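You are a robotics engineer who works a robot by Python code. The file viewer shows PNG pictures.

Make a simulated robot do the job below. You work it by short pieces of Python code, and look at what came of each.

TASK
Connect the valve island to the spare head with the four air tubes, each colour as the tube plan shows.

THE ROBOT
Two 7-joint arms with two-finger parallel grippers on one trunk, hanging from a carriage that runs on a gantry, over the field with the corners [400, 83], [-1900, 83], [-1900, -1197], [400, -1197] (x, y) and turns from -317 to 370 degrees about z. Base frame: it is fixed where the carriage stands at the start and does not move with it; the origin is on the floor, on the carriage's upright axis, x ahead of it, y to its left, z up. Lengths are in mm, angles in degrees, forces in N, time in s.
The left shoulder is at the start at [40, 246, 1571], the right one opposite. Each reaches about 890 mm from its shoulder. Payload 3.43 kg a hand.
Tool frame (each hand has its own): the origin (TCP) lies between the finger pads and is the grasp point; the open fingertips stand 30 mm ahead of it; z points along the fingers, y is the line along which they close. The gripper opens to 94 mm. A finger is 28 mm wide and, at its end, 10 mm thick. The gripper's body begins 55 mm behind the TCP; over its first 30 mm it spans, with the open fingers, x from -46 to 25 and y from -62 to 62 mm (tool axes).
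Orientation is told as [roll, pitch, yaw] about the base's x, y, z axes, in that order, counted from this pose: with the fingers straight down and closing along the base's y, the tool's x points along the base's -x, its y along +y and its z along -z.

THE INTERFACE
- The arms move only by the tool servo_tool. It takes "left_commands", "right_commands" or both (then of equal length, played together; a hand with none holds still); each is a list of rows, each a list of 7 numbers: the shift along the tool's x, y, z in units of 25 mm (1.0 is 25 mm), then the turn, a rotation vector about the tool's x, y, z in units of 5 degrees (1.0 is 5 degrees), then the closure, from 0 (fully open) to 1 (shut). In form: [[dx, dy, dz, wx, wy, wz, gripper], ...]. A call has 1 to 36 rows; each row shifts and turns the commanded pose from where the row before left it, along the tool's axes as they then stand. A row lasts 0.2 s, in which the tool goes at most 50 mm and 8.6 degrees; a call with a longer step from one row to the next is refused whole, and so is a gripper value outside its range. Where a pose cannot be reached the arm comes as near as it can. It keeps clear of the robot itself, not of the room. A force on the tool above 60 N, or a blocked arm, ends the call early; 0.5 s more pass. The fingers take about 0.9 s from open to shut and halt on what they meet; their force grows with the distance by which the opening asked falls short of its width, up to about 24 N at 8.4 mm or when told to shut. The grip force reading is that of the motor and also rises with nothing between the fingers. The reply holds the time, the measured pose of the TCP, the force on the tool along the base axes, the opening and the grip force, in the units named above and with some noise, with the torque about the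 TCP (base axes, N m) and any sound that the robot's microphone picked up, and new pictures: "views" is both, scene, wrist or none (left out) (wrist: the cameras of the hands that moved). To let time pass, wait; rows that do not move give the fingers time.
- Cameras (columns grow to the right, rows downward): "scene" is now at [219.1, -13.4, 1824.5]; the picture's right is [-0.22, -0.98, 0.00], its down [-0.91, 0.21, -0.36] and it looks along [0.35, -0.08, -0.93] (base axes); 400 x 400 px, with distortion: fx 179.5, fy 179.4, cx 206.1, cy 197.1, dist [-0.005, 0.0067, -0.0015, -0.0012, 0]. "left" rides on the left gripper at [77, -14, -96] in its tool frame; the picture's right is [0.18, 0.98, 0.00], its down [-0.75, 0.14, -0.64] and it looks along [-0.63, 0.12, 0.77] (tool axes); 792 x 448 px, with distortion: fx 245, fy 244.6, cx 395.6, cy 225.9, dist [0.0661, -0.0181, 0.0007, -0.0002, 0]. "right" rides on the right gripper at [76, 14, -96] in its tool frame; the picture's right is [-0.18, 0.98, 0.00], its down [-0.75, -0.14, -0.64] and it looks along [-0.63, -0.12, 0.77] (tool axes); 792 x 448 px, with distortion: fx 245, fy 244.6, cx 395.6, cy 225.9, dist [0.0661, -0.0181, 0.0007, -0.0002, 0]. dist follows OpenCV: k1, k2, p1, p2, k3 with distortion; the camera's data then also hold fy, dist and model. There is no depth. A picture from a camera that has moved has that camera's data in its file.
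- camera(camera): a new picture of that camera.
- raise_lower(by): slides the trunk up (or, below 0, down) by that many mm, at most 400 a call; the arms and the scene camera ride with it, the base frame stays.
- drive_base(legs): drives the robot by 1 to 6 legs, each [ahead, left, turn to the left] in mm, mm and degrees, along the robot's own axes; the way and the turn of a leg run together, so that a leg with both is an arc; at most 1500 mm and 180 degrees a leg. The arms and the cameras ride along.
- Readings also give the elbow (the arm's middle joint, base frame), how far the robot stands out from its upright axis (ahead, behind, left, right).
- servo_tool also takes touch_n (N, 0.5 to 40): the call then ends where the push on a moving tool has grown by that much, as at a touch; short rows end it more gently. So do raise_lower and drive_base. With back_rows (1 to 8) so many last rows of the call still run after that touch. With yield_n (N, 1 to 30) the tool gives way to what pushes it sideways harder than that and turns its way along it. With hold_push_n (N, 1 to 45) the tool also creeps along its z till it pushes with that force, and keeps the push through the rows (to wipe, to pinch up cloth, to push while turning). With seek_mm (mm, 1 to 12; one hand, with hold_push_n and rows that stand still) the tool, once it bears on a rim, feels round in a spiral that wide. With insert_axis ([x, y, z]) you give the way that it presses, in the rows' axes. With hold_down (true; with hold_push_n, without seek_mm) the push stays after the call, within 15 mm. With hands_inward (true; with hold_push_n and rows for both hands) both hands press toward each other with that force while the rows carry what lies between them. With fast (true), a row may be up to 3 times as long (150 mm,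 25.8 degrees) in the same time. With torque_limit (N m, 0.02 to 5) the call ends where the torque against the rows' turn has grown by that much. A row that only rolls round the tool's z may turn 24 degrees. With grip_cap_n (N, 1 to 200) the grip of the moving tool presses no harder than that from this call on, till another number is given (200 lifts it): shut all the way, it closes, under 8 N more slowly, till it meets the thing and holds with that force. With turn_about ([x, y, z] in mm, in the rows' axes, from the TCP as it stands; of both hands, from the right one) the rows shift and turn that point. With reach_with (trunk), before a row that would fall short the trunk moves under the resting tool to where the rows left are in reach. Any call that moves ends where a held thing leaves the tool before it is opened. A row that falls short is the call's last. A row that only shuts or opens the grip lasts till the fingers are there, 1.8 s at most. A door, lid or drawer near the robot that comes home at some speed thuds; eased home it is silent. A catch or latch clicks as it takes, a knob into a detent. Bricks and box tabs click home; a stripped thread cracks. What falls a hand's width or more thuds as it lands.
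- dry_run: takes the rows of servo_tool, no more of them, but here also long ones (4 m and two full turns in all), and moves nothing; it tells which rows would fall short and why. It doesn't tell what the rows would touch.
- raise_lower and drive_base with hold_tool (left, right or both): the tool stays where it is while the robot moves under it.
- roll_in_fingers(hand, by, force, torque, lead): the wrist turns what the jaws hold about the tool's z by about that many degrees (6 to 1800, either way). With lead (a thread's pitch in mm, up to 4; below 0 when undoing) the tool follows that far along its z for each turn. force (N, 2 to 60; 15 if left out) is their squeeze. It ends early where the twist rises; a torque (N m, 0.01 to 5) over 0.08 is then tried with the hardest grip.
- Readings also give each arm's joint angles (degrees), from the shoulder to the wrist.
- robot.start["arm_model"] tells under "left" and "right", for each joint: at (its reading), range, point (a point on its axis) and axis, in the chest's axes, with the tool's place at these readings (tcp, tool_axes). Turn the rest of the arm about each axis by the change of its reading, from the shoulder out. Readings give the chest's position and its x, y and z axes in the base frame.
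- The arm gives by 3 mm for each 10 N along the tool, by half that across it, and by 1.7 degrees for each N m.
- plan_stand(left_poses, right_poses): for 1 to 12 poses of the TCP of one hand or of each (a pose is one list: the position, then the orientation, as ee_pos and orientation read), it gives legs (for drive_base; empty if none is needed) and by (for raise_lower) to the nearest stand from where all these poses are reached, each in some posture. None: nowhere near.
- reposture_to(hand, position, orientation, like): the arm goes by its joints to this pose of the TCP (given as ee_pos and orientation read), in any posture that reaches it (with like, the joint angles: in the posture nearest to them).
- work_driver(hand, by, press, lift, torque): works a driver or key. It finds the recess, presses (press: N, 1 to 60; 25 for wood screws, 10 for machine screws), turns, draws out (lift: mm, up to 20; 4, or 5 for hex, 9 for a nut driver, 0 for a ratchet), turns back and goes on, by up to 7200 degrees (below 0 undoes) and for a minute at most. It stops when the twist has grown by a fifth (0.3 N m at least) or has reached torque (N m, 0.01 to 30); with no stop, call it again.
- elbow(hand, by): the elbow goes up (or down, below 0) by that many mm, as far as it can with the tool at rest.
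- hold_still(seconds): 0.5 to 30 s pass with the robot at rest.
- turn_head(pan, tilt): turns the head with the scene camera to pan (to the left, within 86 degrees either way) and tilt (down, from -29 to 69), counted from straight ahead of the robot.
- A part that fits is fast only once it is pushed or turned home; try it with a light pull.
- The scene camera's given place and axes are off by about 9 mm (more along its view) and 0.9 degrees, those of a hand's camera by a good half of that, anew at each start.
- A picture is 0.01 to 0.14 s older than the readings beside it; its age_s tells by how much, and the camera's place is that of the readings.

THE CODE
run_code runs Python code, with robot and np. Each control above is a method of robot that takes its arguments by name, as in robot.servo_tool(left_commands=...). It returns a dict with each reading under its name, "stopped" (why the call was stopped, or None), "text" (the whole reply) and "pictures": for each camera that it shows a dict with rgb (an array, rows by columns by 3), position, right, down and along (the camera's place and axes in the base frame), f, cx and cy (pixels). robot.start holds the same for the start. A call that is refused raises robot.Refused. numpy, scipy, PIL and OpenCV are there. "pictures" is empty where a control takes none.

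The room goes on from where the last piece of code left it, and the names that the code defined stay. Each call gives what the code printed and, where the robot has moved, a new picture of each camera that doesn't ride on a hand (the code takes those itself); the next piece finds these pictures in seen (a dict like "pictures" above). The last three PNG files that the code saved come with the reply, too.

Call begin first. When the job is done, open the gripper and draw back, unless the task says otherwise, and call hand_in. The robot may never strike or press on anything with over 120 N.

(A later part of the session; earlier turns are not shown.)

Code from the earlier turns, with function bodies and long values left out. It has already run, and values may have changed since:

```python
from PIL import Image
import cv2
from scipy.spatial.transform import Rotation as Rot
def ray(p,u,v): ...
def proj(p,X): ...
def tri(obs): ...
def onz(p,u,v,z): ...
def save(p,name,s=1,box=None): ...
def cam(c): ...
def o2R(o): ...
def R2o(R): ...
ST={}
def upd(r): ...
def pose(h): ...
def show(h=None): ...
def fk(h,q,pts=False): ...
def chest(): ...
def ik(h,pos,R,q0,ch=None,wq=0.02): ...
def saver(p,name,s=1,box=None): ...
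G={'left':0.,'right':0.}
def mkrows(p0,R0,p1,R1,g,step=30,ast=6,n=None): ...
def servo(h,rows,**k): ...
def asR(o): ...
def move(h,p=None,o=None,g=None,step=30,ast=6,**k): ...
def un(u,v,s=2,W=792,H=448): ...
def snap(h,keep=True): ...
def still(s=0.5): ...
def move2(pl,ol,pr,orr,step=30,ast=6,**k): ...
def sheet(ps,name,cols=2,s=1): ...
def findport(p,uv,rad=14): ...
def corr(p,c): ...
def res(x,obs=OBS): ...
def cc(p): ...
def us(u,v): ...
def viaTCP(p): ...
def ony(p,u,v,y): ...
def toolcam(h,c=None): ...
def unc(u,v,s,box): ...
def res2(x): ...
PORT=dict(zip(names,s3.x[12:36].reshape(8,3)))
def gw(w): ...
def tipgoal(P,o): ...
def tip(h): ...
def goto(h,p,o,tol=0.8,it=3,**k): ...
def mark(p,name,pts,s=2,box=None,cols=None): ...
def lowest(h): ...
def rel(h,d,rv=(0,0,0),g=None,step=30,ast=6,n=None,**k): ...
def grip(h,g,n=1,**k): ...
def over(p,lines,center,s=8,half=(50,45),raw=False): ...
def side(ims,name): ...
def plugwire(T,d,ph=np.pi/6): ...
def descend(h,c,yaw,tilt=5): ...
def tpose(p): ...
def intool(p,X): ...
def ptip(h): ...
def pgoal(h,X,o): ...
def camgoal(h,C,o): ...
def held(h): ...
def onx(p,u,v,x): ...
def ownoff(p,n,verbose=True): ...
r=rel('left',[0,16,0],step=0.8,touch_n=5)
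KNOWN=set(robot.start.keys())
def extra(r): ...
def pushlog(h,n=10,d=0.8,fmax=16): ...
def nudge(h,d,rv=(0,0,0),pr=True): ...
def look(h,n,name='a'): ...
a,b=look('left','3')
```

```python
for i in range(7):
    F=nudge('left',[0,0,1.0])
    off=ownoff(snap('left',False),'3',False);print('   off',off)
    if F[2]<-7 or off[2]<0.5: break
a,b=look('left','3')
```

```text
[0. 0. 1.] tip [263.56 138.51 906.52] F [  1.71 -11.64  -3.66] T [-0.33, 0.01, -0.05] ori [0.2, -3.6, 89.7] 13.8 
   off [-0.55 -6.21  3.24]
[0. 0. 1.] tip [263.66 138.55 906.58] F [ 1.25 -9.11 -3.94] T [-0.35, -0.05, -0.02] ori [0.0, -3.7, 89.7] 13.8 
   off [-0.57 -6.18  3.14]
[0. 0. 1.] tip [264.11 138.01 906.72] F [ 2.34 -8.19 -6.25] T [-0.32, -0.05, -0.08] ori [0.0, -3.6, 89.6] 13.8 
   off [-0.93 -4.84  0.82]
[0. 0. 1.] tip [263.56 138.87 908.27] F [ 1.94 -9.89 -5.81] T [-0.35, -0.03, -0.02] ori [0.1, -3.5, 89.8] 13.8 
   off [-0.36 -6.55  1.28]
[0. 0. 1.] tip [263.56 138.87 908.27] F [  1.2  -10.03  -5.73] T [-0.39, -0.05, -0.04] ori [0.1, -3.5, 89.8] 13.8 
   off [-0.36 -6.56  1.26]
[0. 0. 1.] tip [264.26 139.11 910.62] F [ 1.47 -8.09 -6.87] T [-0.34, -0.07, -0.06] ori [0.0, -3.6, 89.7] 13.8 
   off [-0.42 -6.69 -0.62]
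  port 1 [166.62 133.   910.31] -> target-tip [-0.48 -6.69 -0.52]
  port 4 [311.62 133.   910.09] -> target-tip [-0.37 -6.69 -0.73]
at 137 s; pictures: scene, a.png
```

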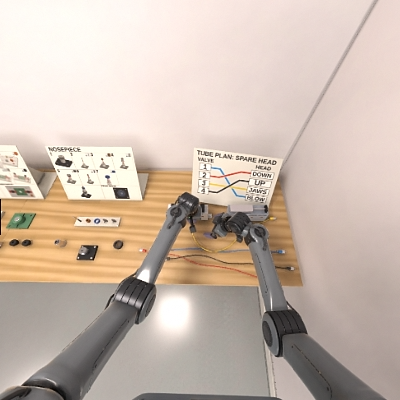

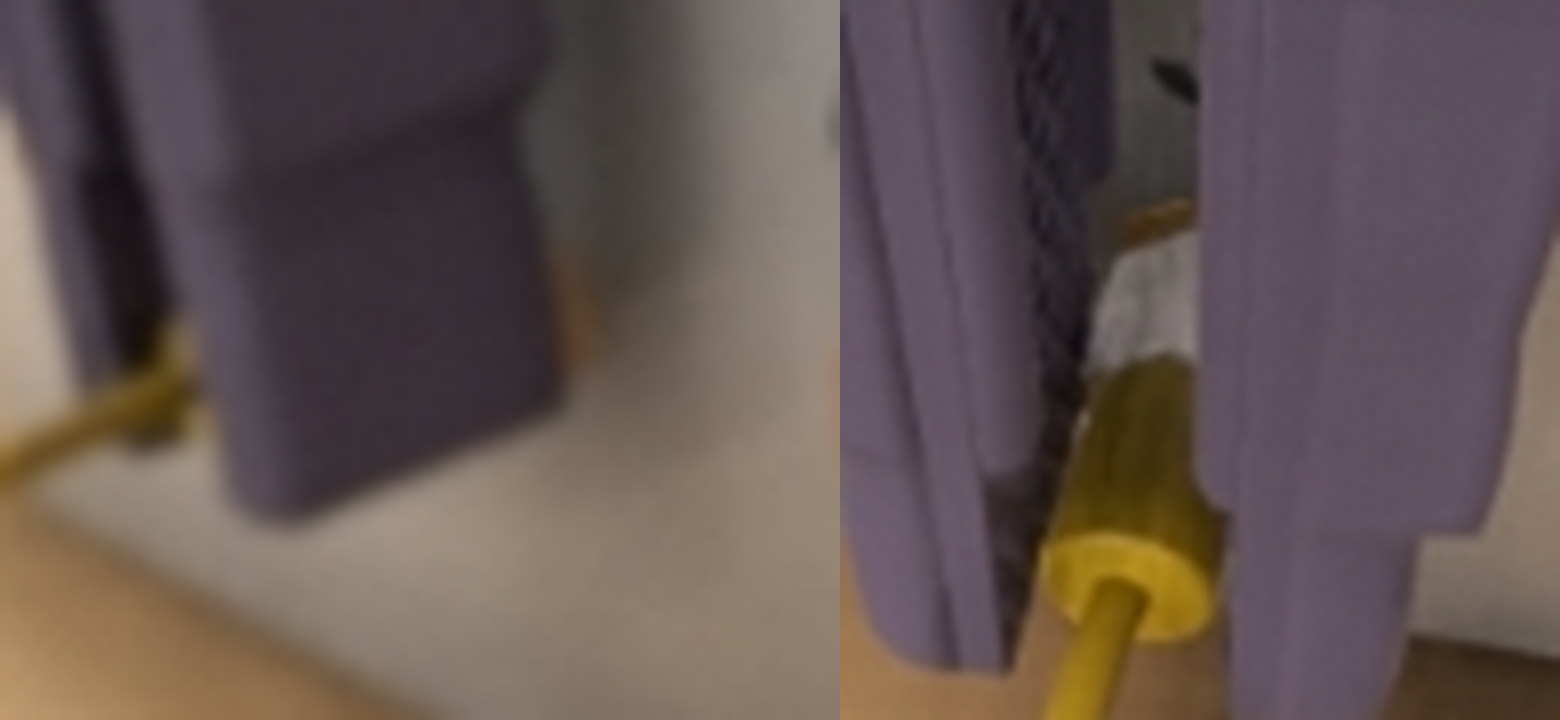

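```python
def pushctl(h,F,n=15,fmax=22,dy=1.0,kz=0.25,ff=0.55):
    for i in range(n):
        dz=np.clip(ff*dy+kz*F[2],-0.5,1.6) if F[2]>-4 else 0.0
        dx=np.clip(0.15*F[0],-0.5,0.5)
        F=nudge(h,[dx,dy,dz])
        if ST['stopped'] or -F[1]>fmax: break
    return F
F=pushctl('left',F,14,22)
a,b=look('left','3')
```

```text
[0.22 1.   0.  ] tip [264.21 139.21 910.72] F [  1.19 -11.71  -3.4 ] T [-0.33, -0.04, -0.02] ori [0.1, -3.6, 89.7] 13.8 
[ 0.18  1.   -0.3 ] tip [264.11 140.41 909.42] F [  1.17 -10.39  -3.41] T [-0.33, -0.01, -0.01] ori [0.1, -3.6, 89.7] 13.8 
[ 0.18  1.   -0.3 ] tip [264.56 141.41 910.52] F [  1.5  -10.01  -3.85] T [-0.32, -0.03, 0.0] ori [0.0, -3.6, 89.7] 13.8 
[ 0.22  1.   -0.41] tip [264.65 141.89 909.73] F [  0.74 -10.32  -1.9 ] T [-0.27, -0.05, 0.0] ori [-0.1, -3.8, 89.8] 13.8 {'heard': 'snap'}
[0.11 1.   0.08] tip [264.65 141.95 909.78] F [ -0.49 -12.39  -0.49] T [-0.25, 0.0, 0.02] ori [0.0, -3.7, 89.9] 13.8 
[-0.07  1.    0.43] tip [264.61 142.01 909.72] F [  1.4  -13.77  -1.78] T [-0.29, 0.0, -0.01] ori [0.1, -3.6, 89.7] 13.8 
[0.21 1.   0.11] tip [264.66 141.92 909.72] F [  1.12 -14.49  -3.12] T [-0.33, -0.04, -0.04] ori [0.0, -3.4, 89.7] 13.8 
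[ 0.17  1.   -0.23] tip [264.66 142.18 909.47] F [ -0.56 -17.77  -0.47] T [-0.33, 0.03, 0.05] ori [0.2, -3.3, 89.9] 13.8 
[-0.08  1.    0.43] tip [264.11 143.69 908.86] F [  0.73 -18.7   -0.94] T [-0.42, -0.05, -0.01] ori [0.1, -3.1, 89.7] 13.8 
[0.11 1.   0.32] tip [264.11 143.95 908.71] F [  0.49 -20.54  -0.12] T [-0.48, 0.0, -0.01] ori [0.1, -3.0, 89.7] 13.8 
[0.07 1.   0.52] tip [264.21 143.95 908.71] F [ -0.72 -20.12  -2.49] T [-0.48, -0.01, 0.01] ori [0.1, -3.0, 89.7] 13.8 
[-0.11  1.   -0.07] tip [264.12 143.96 908.61] F [ -0.76 -21.69  -1.81] T [-0.54, 0.03, 0.01] ori [0.3, -2.8, 89.7] 13.8 
[-0.11  1.    0.1 ] tip [264.92 144.62 908.46] F [ -0.85 -22.52  -1.09] T [-0.54, -0.01, 0.06] ori [0.3, -2.7, 89.7] 13.8 
  port 1 [165.37 133.   909.52] -> target-tip [ -1.33 -11.7   -0.09]
  port 2 [214.23 133.   909.59] -> target-tip [ -0.77 -11.7   -0.02]
  port 4 [311.15 133.   909.55] -> target-tip [ -0.46 -11.7   -0.06]
at 149 s; pictures: scene, a.png
```

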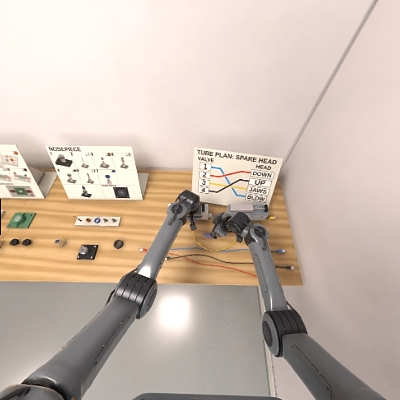

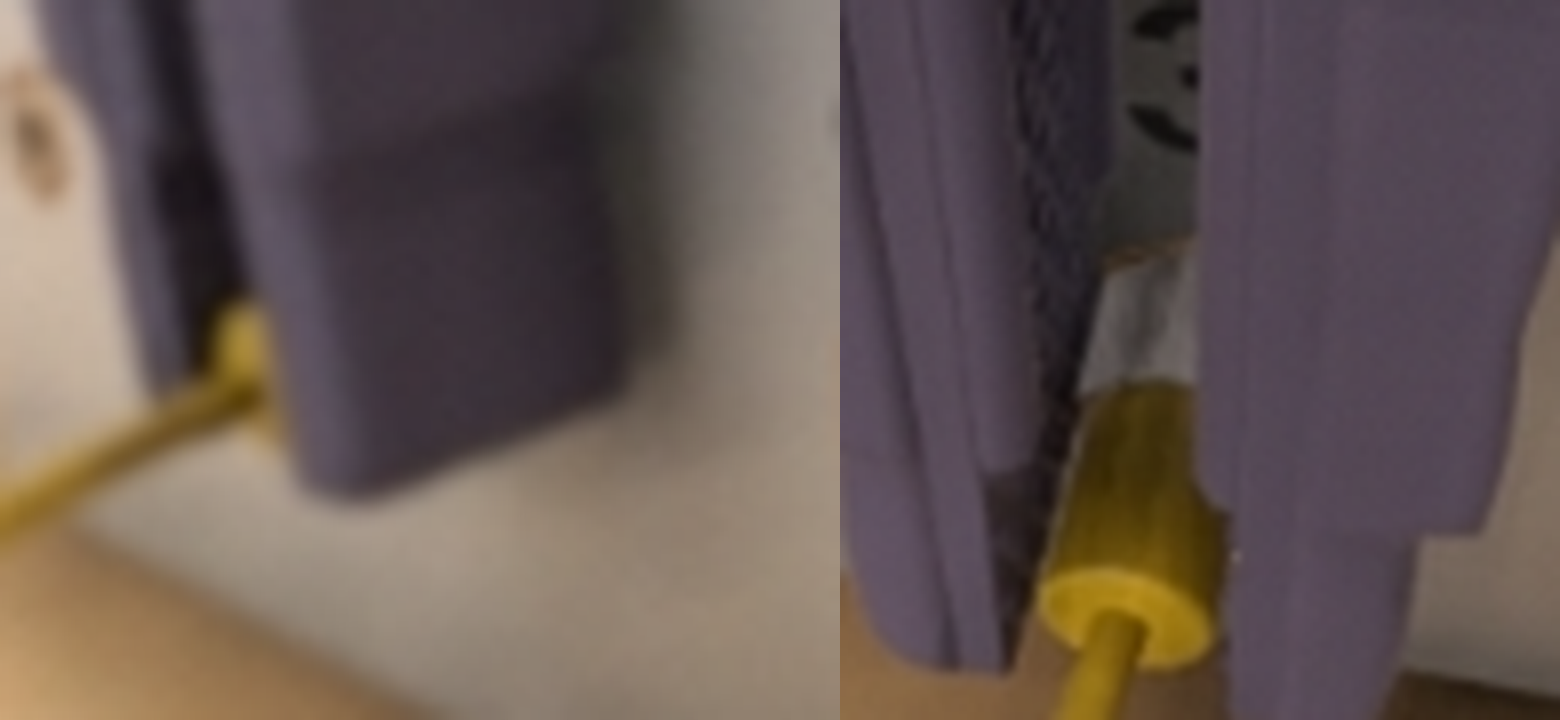

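```python
def toforce(h,F,Fy=0.,n=20,tol=1.2):
    for i in range(n):
        e=F-np.array([0,Fy,0])
        if np.abs(e).max()<tol: break
        dy=np.clip(0.45*e[1]+0.25*e[2],-2.5,2.5);dz=np.clip(0.25*e[1]+0.4*e[2],-2,2)
        if abs(0.45*e[1])>2.5: dz=np.clip(0.5*dy+0.25*e[2],-2,2)
        F=nudge(h,[np.clip(0.2*e[0],-.6,.6),dy,dz])
        if ST['stopped']: break
    return F
F=toforce('left',F,0)
print('pull');F=toforce('left',F,4.5,n=6,tol=1.0)
a,b=look('left','3')
print('relax');F=toforce('left',F,0,n=5)
```

```text
[-0.17 -2.5  -1.52] tip [264.77 144.7  908.46] F [ -1.68 -21.55   2.01] T [-0.52, 0.07, 0.06] ori [0.4, -2.9, 89.9] 13.8 
[-0.34 -2.5  -0.75] tip [264.91 144.74 908.52] F [  0.84 -14.25  -3.89] T [-0.47, -0.02, 0.02] ori [0.1, -3.2, 89.7] 13.8 
[ 0.17 -2.5  -2.  ] tip [264.81 144.67 908.57] F [ -2.22 -10.05  -1.99] T [-0.36, 0.06, 0.06] ori [0.2, -3.5, 90.0] 13.8 
[-0.44 -2.5  -1.75] tip [264.86 144.68 908.63] F [-2.37 -6.68  0.08] T [-0.22, 0.06, 0.04] ori [0.2, -4.0, 89.9] 13.8 
[-0.47 -2.5  -1.23] tip [264.21 144.19 908.39] F [-1.06 -3.52  0.25] T [-0.13, 0.04, 0.02] ori [0.0, -4.5, 89.8] 13.8 
[-0.21 -1.52 -0.78] tip [264.11 144.03 908.35] F [-1.45  1.11 -3.19] T [-0.07, 0.0, 0.07] ori [0.1, -4.6, 89.9] 13.8 
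[-0.29 -0.3  -1.  ] tip [264.11 144.02 908.45] F [-0.93  2.21 -2.13] T [-0.04, -0.01, 0.0] ori [0.0, -4.8, 89.8] 13.8 
[-0.19  0.46 -0.3 ] tip [264.11 144.02 908.45] F [-0.85 -0.91  2.54] T [0.02, 0.04, 0.0] ori [0.0, -4.8, 89.8] 13.8 
[-0.17  0.23  0.79] tip [264.1  144.02 908.35] F [ 1.23 -0.99  2.44] T [0.0, -0.02, -0.05] ori [-0.1, -4.8, 89.7] 13.8 
[0.25 0.16 0.73] tip [264.1  144.02 908.45] F [ 2.16 -0.19  0.44] T [0.01, -0.07, -0.09] ori [-0.1, -4.8, 89.7] 13.8 
[0.43 0.02 0.13] tip [264.1  144.02 908.45] F [2.05 0.08 0.48] T [-0.03, -0.05, -0.05] ori [-0.1, -4.8, 89.7] 13.8 
[0.41 0.16 0.21] tip [264.01 144.08 908.4 ] F [ 1.53 -2.6   1.48] T [-0.03, -0.04, -0.04] ori [0.0, -4.7, 89.8] 13.8 
[ 0.31 -0.8  -0.06] tip [264.11 144.08 908.4 ] F [ 0.51  0.06 -0.15] T [-0.08, -0.02, -0.02] ori [0.0, -4.7, 89.8] 13.8 
pull
[ 0.1  -2.04 -1.17] tip [264.11 144.04 908.41] F [-0.31  2.63  2.48] T [0.1, 0.02, 0.03] ori [0.0, -5.1, 89.8] 13.8 
[-0.06 -0.22  0.52] tip [264.11 144.04 908.41] F [-0.01  3.48  0.3 ] T [0.07, -0.01, 0.0] ori [0.0, -5.1, 89.8] 13.8 
[-0.   -0.38 -0.14] tip [264.11 144.   908.46] F [ 0.    4.99 -1.92] T [0.02, 0.0, -0.01] ori [0.0, -5.0, 89.8] 13.8 
[ 0.   -0.26 -0.65] tip [264.11 144.04 908.51] F [-0.56  3.62  0.32] T [0.08, -0.03, -0.01] ori [0.0, -5.1, 89.8] 13.8 
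  port 1 [165.48 133.   909.16] -> target-tip [ -1.6  -11.37  -0.72]
  port 2 [214.49 133.   909.16] -> target-tip [ -0.89 -11.37  -0.72]
  port 4 [311.63 133.   909.05] -> target-tip [ -0.36 -11.37  -0.83]
relax
[-0.11  1.71  1.03] tip [264.11 143.96 908.41] F [ 0.08  2.43 -0.76] T [0.06, -0.02, -0.01] ori [0.0, -4.9, 89.8] 13.8 
[0.02 0.9  0.3 ] tip [264.15 143.98 908.4 ] F [0.16 0.17 0.02] T [0.0, 0.02, 0.01] ori [-0.1, -4.7, 89.8] 13.8
at 168 s; pictures: scene, a.png
```

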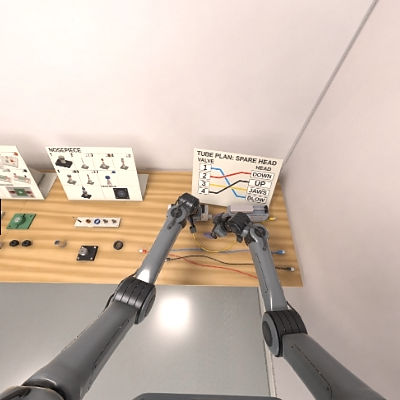

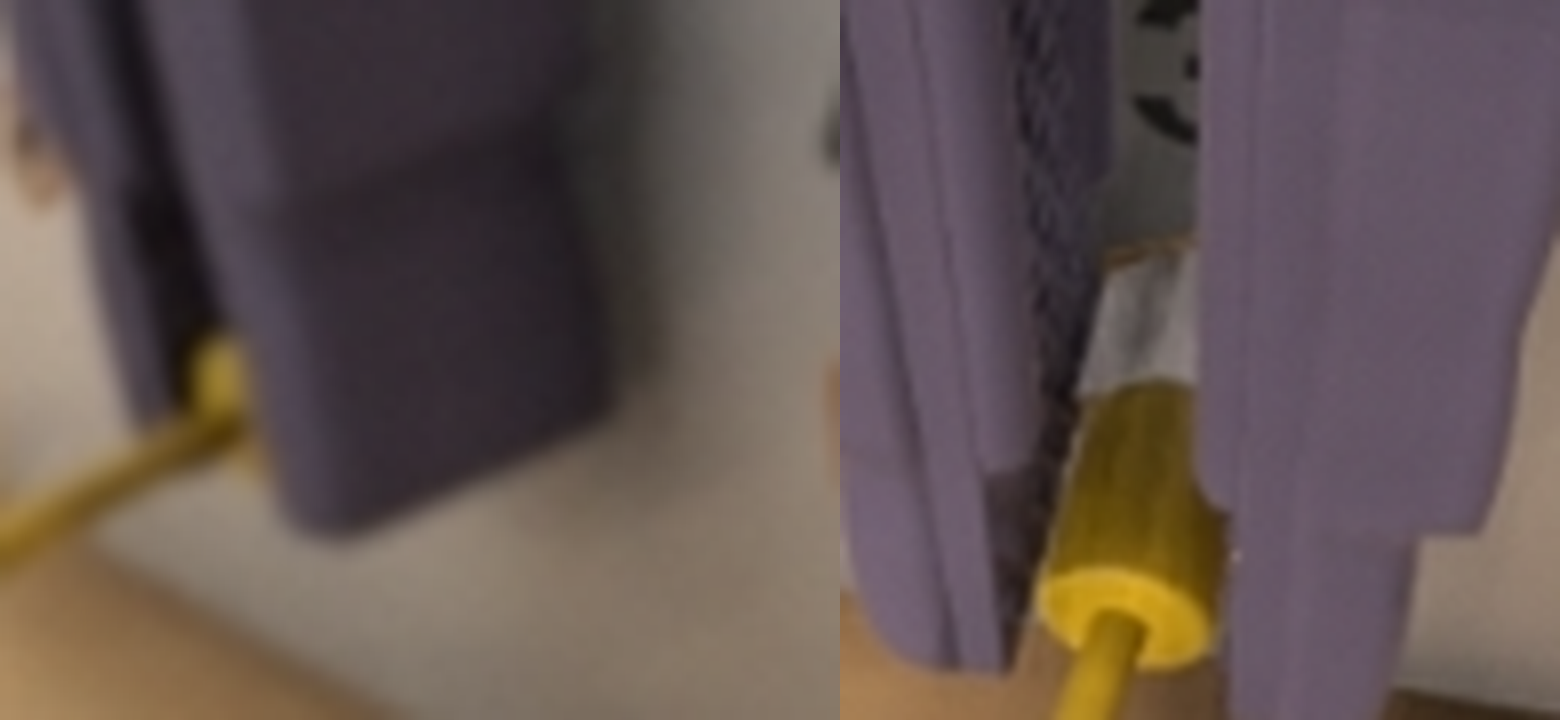

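```python
grip('left',gw(32),2)
rel('left',[0,-8,0],step=3)
a=snap('left',False)
rel('left',[0,-15,45],step=8)
b=snap('right',False)
side([over(b,[],PORT['3']-[0,12,0],12,(35,30))[0],over(a,[],PORT['3']-[0,12,0],8,(45,45))[0]],'a')
move('left',[230,40,1010],[0,-10,90])
move('right',[450,40,1010],[0,-10,120])
move('right',[560,10,1020],[0,-10,75]);show('right');print(ST['stands out'])
b=snap('right',False);saver(b,'r',2)
sc=cam('scene');save(sc,'s',6,(130,180,310,300))
```

```text
!! off target left [-0.1  2.7  1.9] 0.23040926281066942
!! off target right [-2.9 -0.5  2.1] 0.44040949206970165
right pos [557.1, 9.5, 1022.1] ori [-0.4, -10.1, 74.9] F [0.9, -1.0, 0.0] w 94.1 gf 0.0 
   q [3.0, 2.2, -6.6, 103.8, -12.3, -97.5, 33.7] elb [604.5, -370.6, 1136.1]
stopped: None t 176.1
[536.0, 94.0, 304.0, 309.0]
at 176 s; pictures: scene, a.png, r.png, s.png
```

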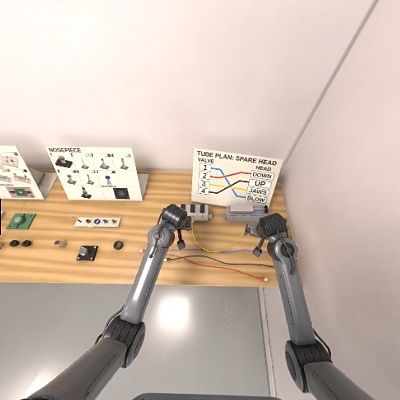

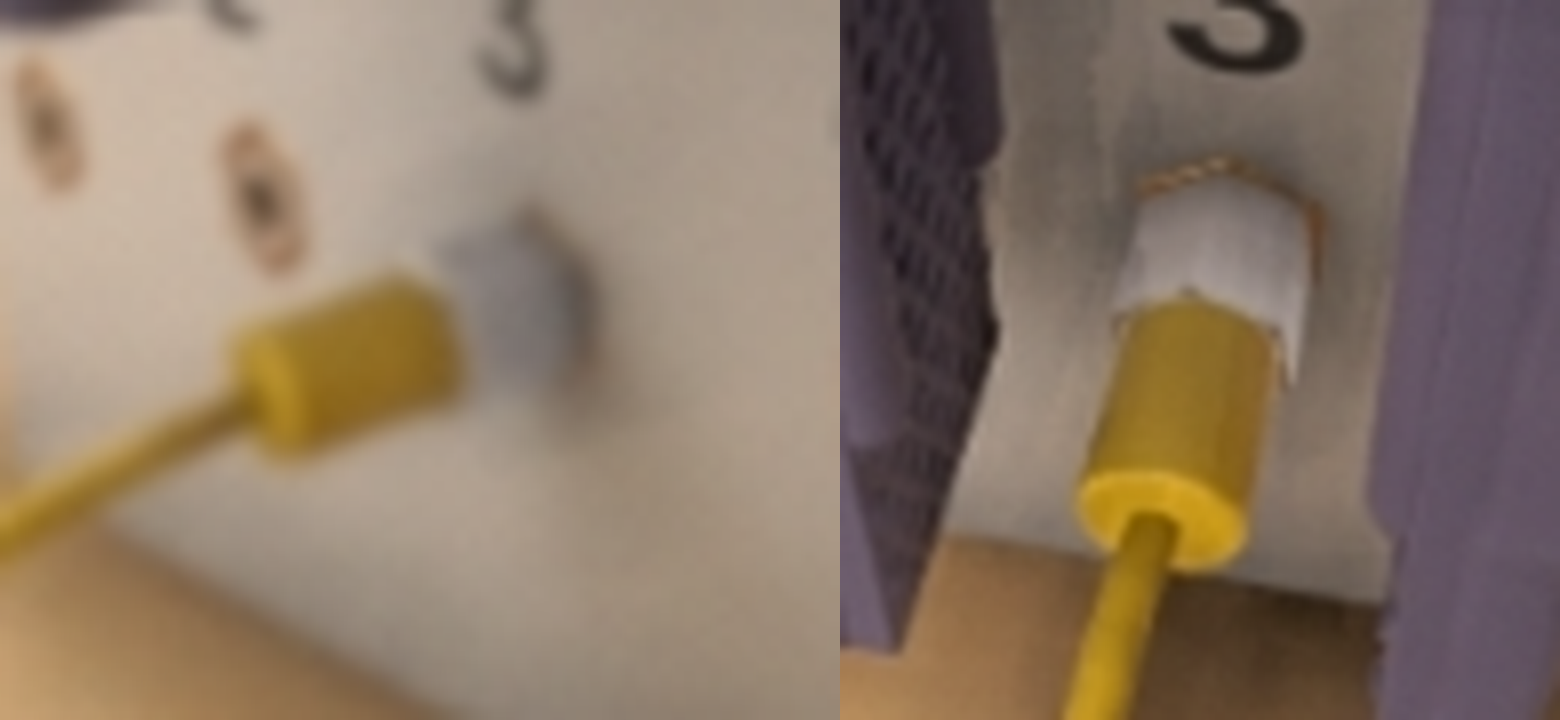

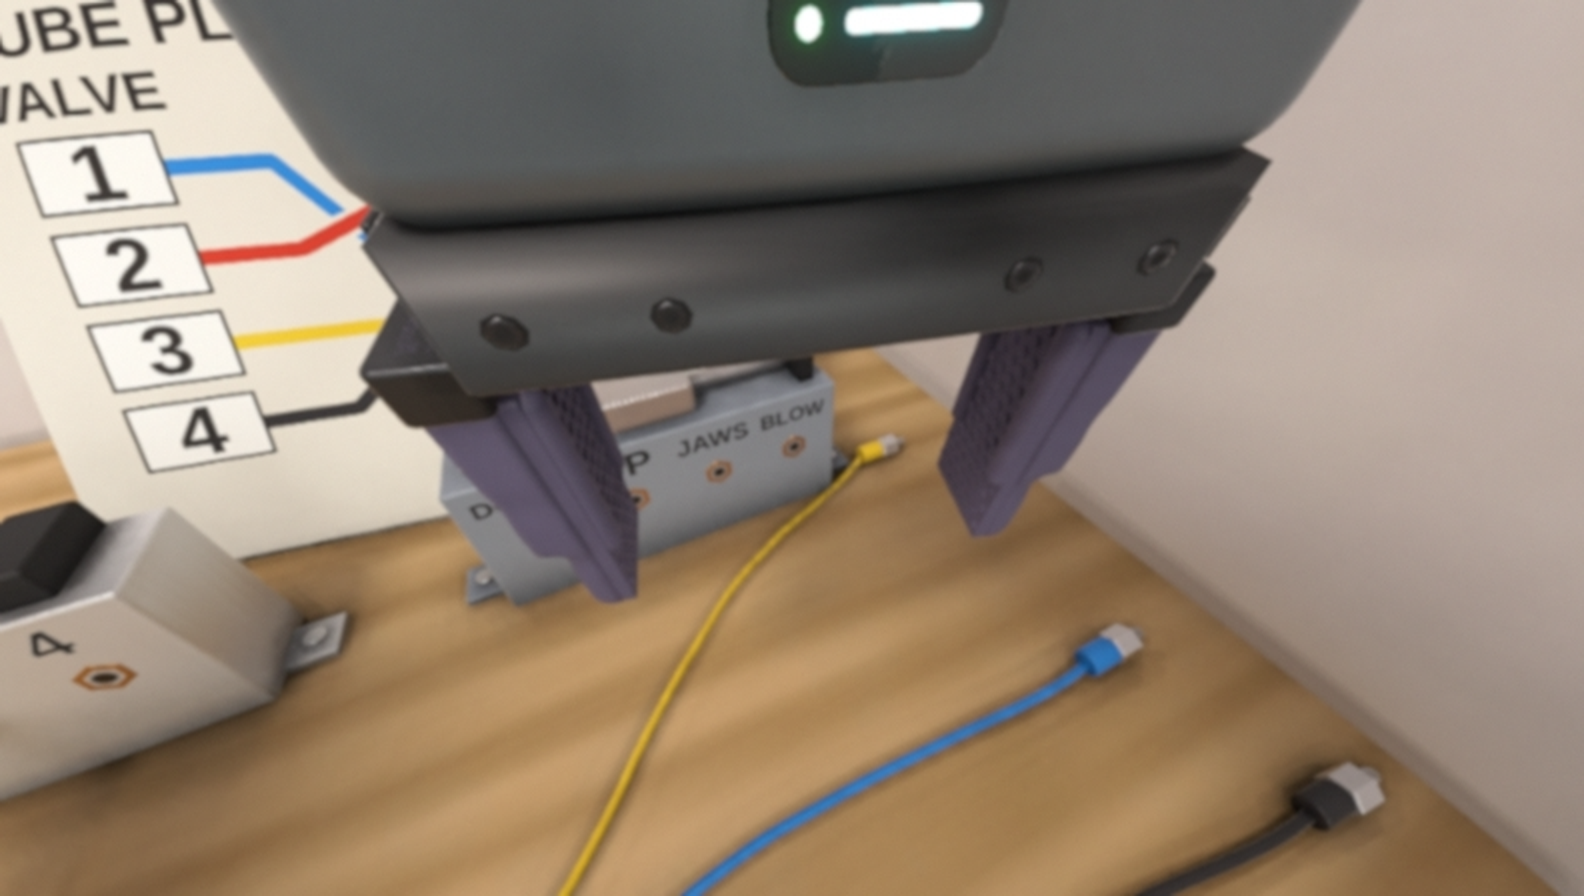

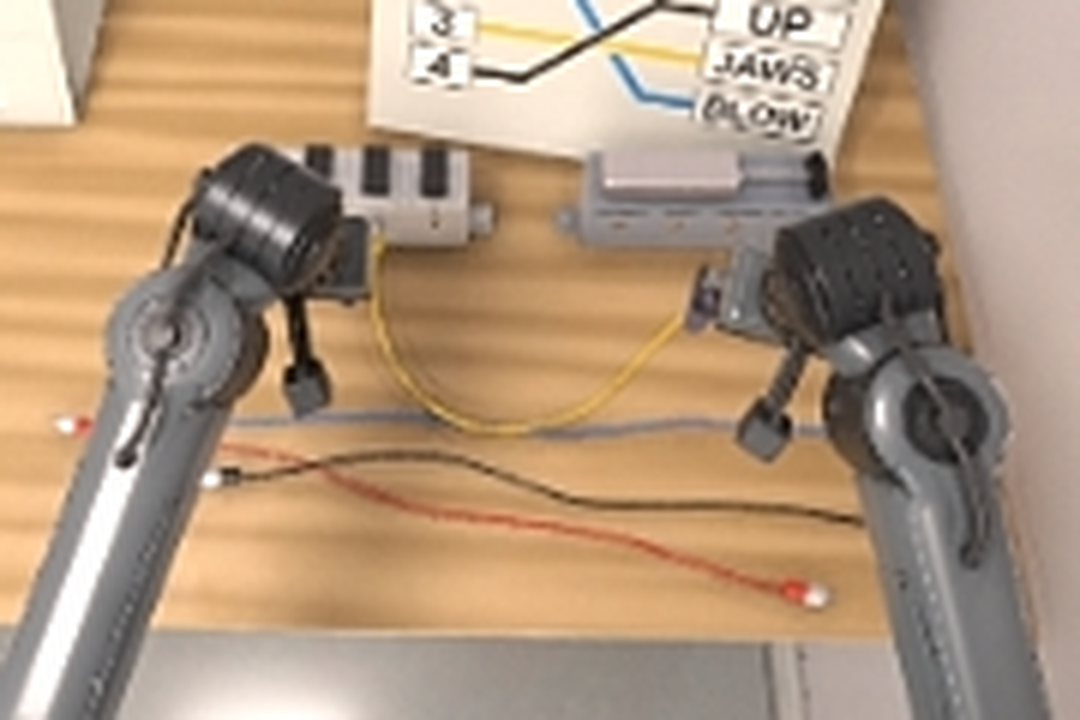

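```python
q=cc(b)
for uv in [(900,440),(862,455),(835,487),(800,517),(770,543),(740,578),(712,620),(685,665),(660,712),(630,770),(600,828),(568,890)]:
    print(uv,onz(q,*un(*uv),867 if uv[0]>850 else 862.5))
print('blue',onz(q,*un(1142,632),867),onz(q,*un(1086,664),867),'black',onz(q,*un(1383,775),867),onz(q,*un(1310,812),867))
def ortho(p,name,x0,x1,y0,y1,z=864,s=3):
    q=cc(p) if 'h' in p else p
    xs=np.arange(x0,x1,1/s);ys=np.arange(y1,y0,-1/s);X,Y=np.meshgrid(xs,ys)
    P=np.stack([X.ravel(),Y.ravel(),np.full(X.size,z)],1)-q['position']
    c=np.stack([P@q['right'],P@q['down'],P@q['along']],1);x=c[:,0]/c[:,2];y=c[:,1]/c[:,2];r2=x*x+y*y;k=q['dist']
    f=1+k[0]*r2+k[1]*r2*r2
    u=(x*f+2*k[2]*x*y+k[3]*(r2+2*x*x))*q['f']+q['cx'];v=(y*f+k[2]*(r2+2*y*y)+2*k[3]*x*y)*q['fy']+q['cy']
    bad=(c[:,2]<1)|(r2>4.2);u[bad]=-9;v[bad]=-9
    im=cv2.remap(p['rgb'],u.reshape(X.shape).astype(np.float32),v.reshape(X.shape).astype(np.float32),cv2.INTER_CUBIC)
    st=20 if x1-x0<250 else 50
    for gx in range(int(np.ceil(x0/st))*st,x1,st):
        cv2.line(im,(int((gx-x0)*s),0),(int((gx-x0)*s),10),(0,0,255));cv2.putText(im,str(gx),(int((gx-x0)*s)+2,22),0,0.45,(0,0,255),1)
        for gy in range(int(np.ceil(y0/st))*st,y1,st): cv2.drawMarker(im,(int((gx-x0)*s),int((y1-gy)*s)),(0,0,255),cv2.MARKER_CROSS,5)
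    for gy in range(int(np.ceil(y0/st))*st,y1,st): cv2.putText(im,str(gy),(2,int((y1-gy)*s)+4),0,0.45,(0,0,255),1)
    if name: Image.fromarray(im).save(name+'.png')
    return im
ortho(b,'a',400,790,-120,220);
```

```text
(900, 440) [707.68 149.22 867.  ]
(862, 455) [673.77 147.78 867.  ]
(835, 487) [642.69 132.19 862.5 ]
(800, 517) [609.15 118.81 862.5 ]
(770, 543) [583.39 108.4  862.5 ]
(740, 578) [557.91  93.29 862.5 ]
(712, 620) [535.25  75.68 862.5 ]
(685, 665) [515.77  58.86 862.5 ]
(660, 712) [499.62  43.13 862.5 ]
(630, 770) [482.98  26.44 862.5 ]
(600, 828) [468.85  12.28 862.5 ]
(568, 890) [455.9   -0.74 862.5 ]
blue [723.82 -26.78 867.  ] [686.49 -26.55 867.  ] black [ 750.53 -105.27  867.  ] [ 712.31 -100.19  867.  ]
at 176 s; pictures: a.png
```

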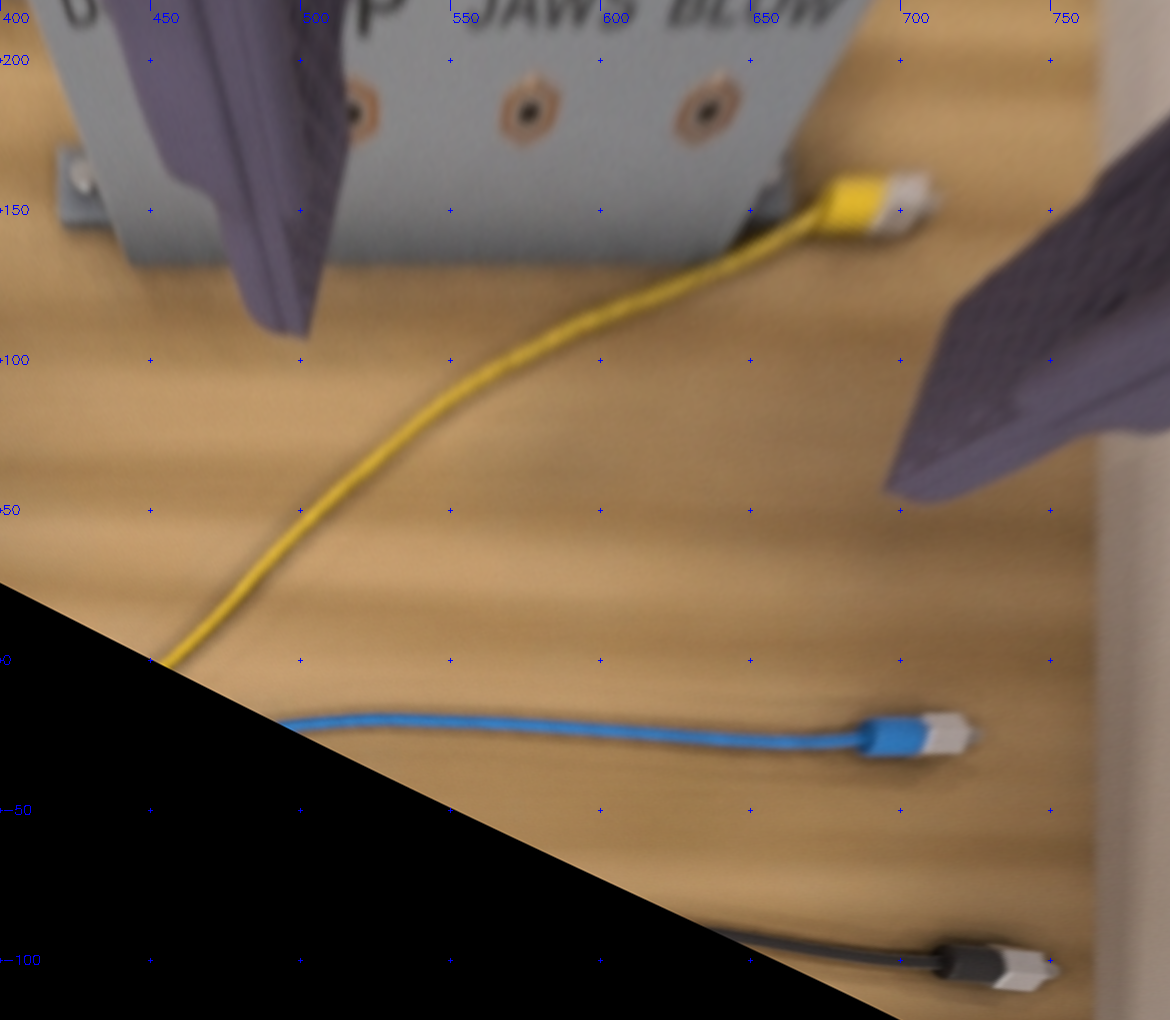

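```python
o=[0,-15,42]
print(ik('right',tipgoal([528,70,866],o),asR(o),np.array(ST['right_joint angles'])))
move('right',tipgoal([526,66,900],o),o,g=gw(28));show('right');print(ST['stands out'])
b=snap('right',False);ortho(b,'a',440,740,-40,200);saver(b,'r',2)
```

```text
(array([ 16.37,   4.39, -28.2 ,  69.42,  14.2 , -77.57,  60.51]), np.float64(0.009320539796582141), array([[ 524.15, -420.36, 1471.4 ],
       [ 597.15, -420.64, 1471.4 ],
       [ 605.05, -392.04, 1374.18],
       [ 608.69, -298.67, 1154.01],
       [ 499.9 ,  -44.74, 1084.99],
       [ 485.67,   31.86, 1078.49],
       [ 496.18,   41.43, 1025.37]]))
right pos [519.6, 59.4, 927.6] ori [0.0, -14.9, 42.2] F [-1.4, -0.7, -0.2] w 27.9 gf 0.0 
   q [15.3, 7.0, -28.8, 77.1, 8.6, -83.5, 66.2] elb [623.2, -305.6, 1153.7]
stopped: None t 177.8
[561.0, 94.0, 304.0, 347.0]
at 178 s; pictures: scene, a.png, r.png
```

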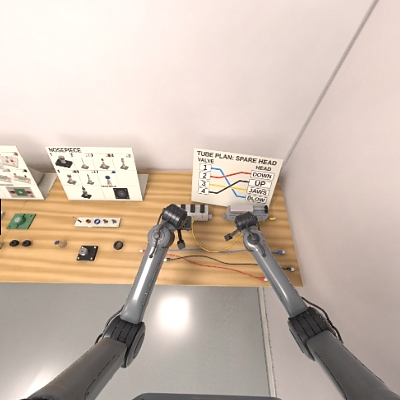

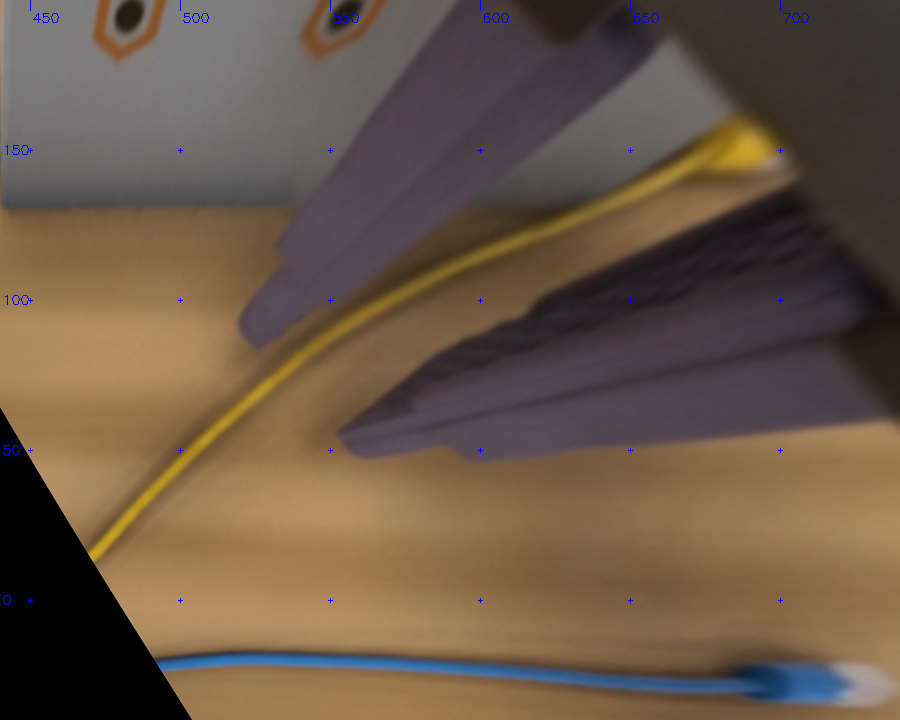

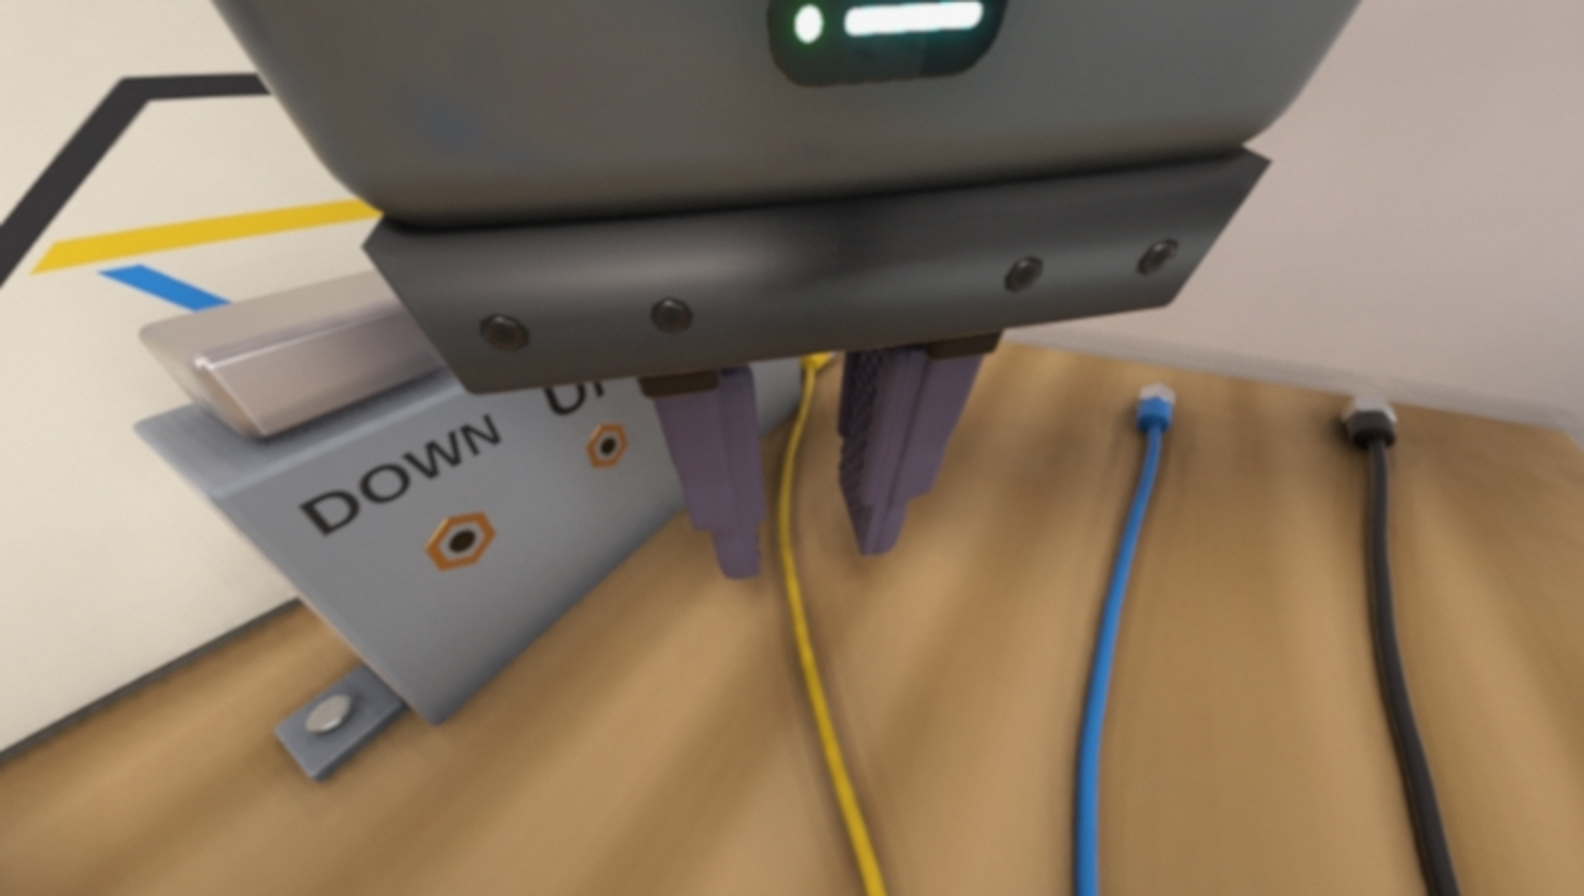

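```python
descend('right',[518,63],42,tilt=10)
rel('right',[0,0,-0.3])
grip('right',1,2,grip_cap_n=10);show('right')
rel('right',[0,0,14],step=5)
b=snap('right',False);saver(b,'a',1)
o=[0,-10,25]
move('right',tipgoal([545,15,880],o),o,step=8,ast=3,touch_n=6);show('right')
b=snap('right',False);saver(b,'r',2)
```

```text
!! off target right [ 3.27 -1.21 -1.58] 0.30641771297102083
STOPPED stopped in row 10 (right hand): the force on the tool changed by as much as was asked; the commanded pose now lies on the row's line, as far along as the tool got
tip [517.69  63.08 863.26] lowest 860.7597300059421 [0.1, -0.9, 0.0]
right pos [513.9, 59.6, 892.8] ori [0.2, -10.1, 42.2] F [-0.2, 0.5, 0.0] w 3.7 gf 9.9 
   q [16.2, 2.2, -22.8, 68.3, 6.0, -78.8, 63.4] elb [597.9, -300.2, 1154.6]
stopped: None t 185.2
right pos [538.7, 12.5, 909.6] ori [-0.2, -10.2, 24.7] F [1.2, -0.1, 0.1] w 3.7 gf 9.9 
   q [9.0, 6.0, -24.1, 81.1, 16.1, -86.6, 72.2] elb [618.9, -338.3, 1142.9]
stopped: None t 188.7
at 189 s; pictures: scene, a.png, r.png
```

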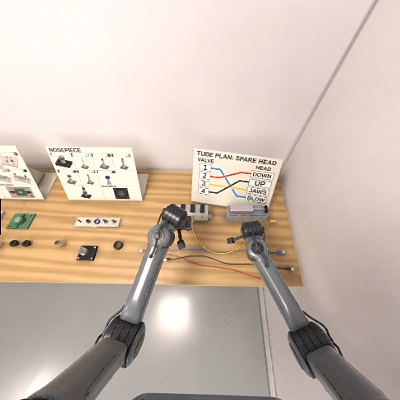

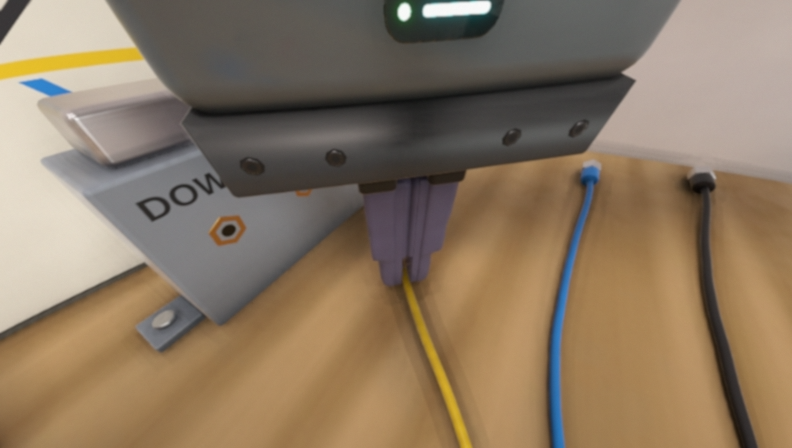

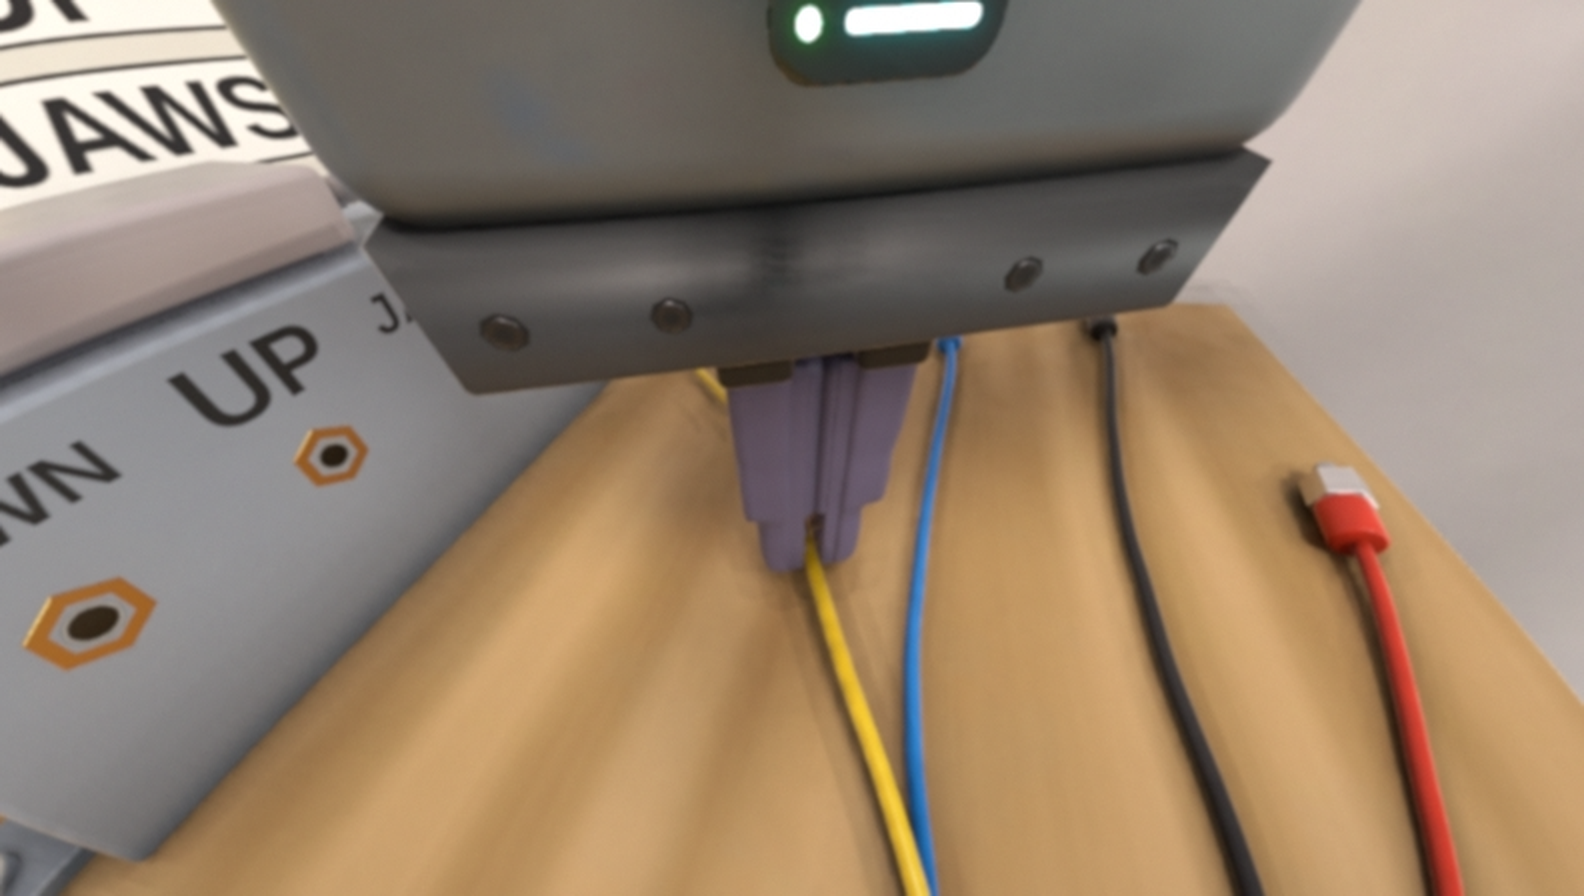

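```python
o=[0,-10,15]
move('right',tipgoal([480,-30,880],o),o,step=10,ast=3,touch_n=6);show('right')
b=snap('right',False);saver(b,'r',2)
sc=cam('scene');save(sc,'s',6,(130,180,310,300))
```

```text
right pos [476.0, -32.1, 907.8] ori [-0.1, -9.9, 15.2] F [0.4, 0.8, 0.7] w 3.7 gf 9.7 
   q [7.7, 6.0, -36.2, 84.2, 25.8, -90.4, 84.1] elb [615.7, -348.5, 1136.5]
stopped: None t 192.2
at 193 s; pictures: scene, r.png, s.png
```

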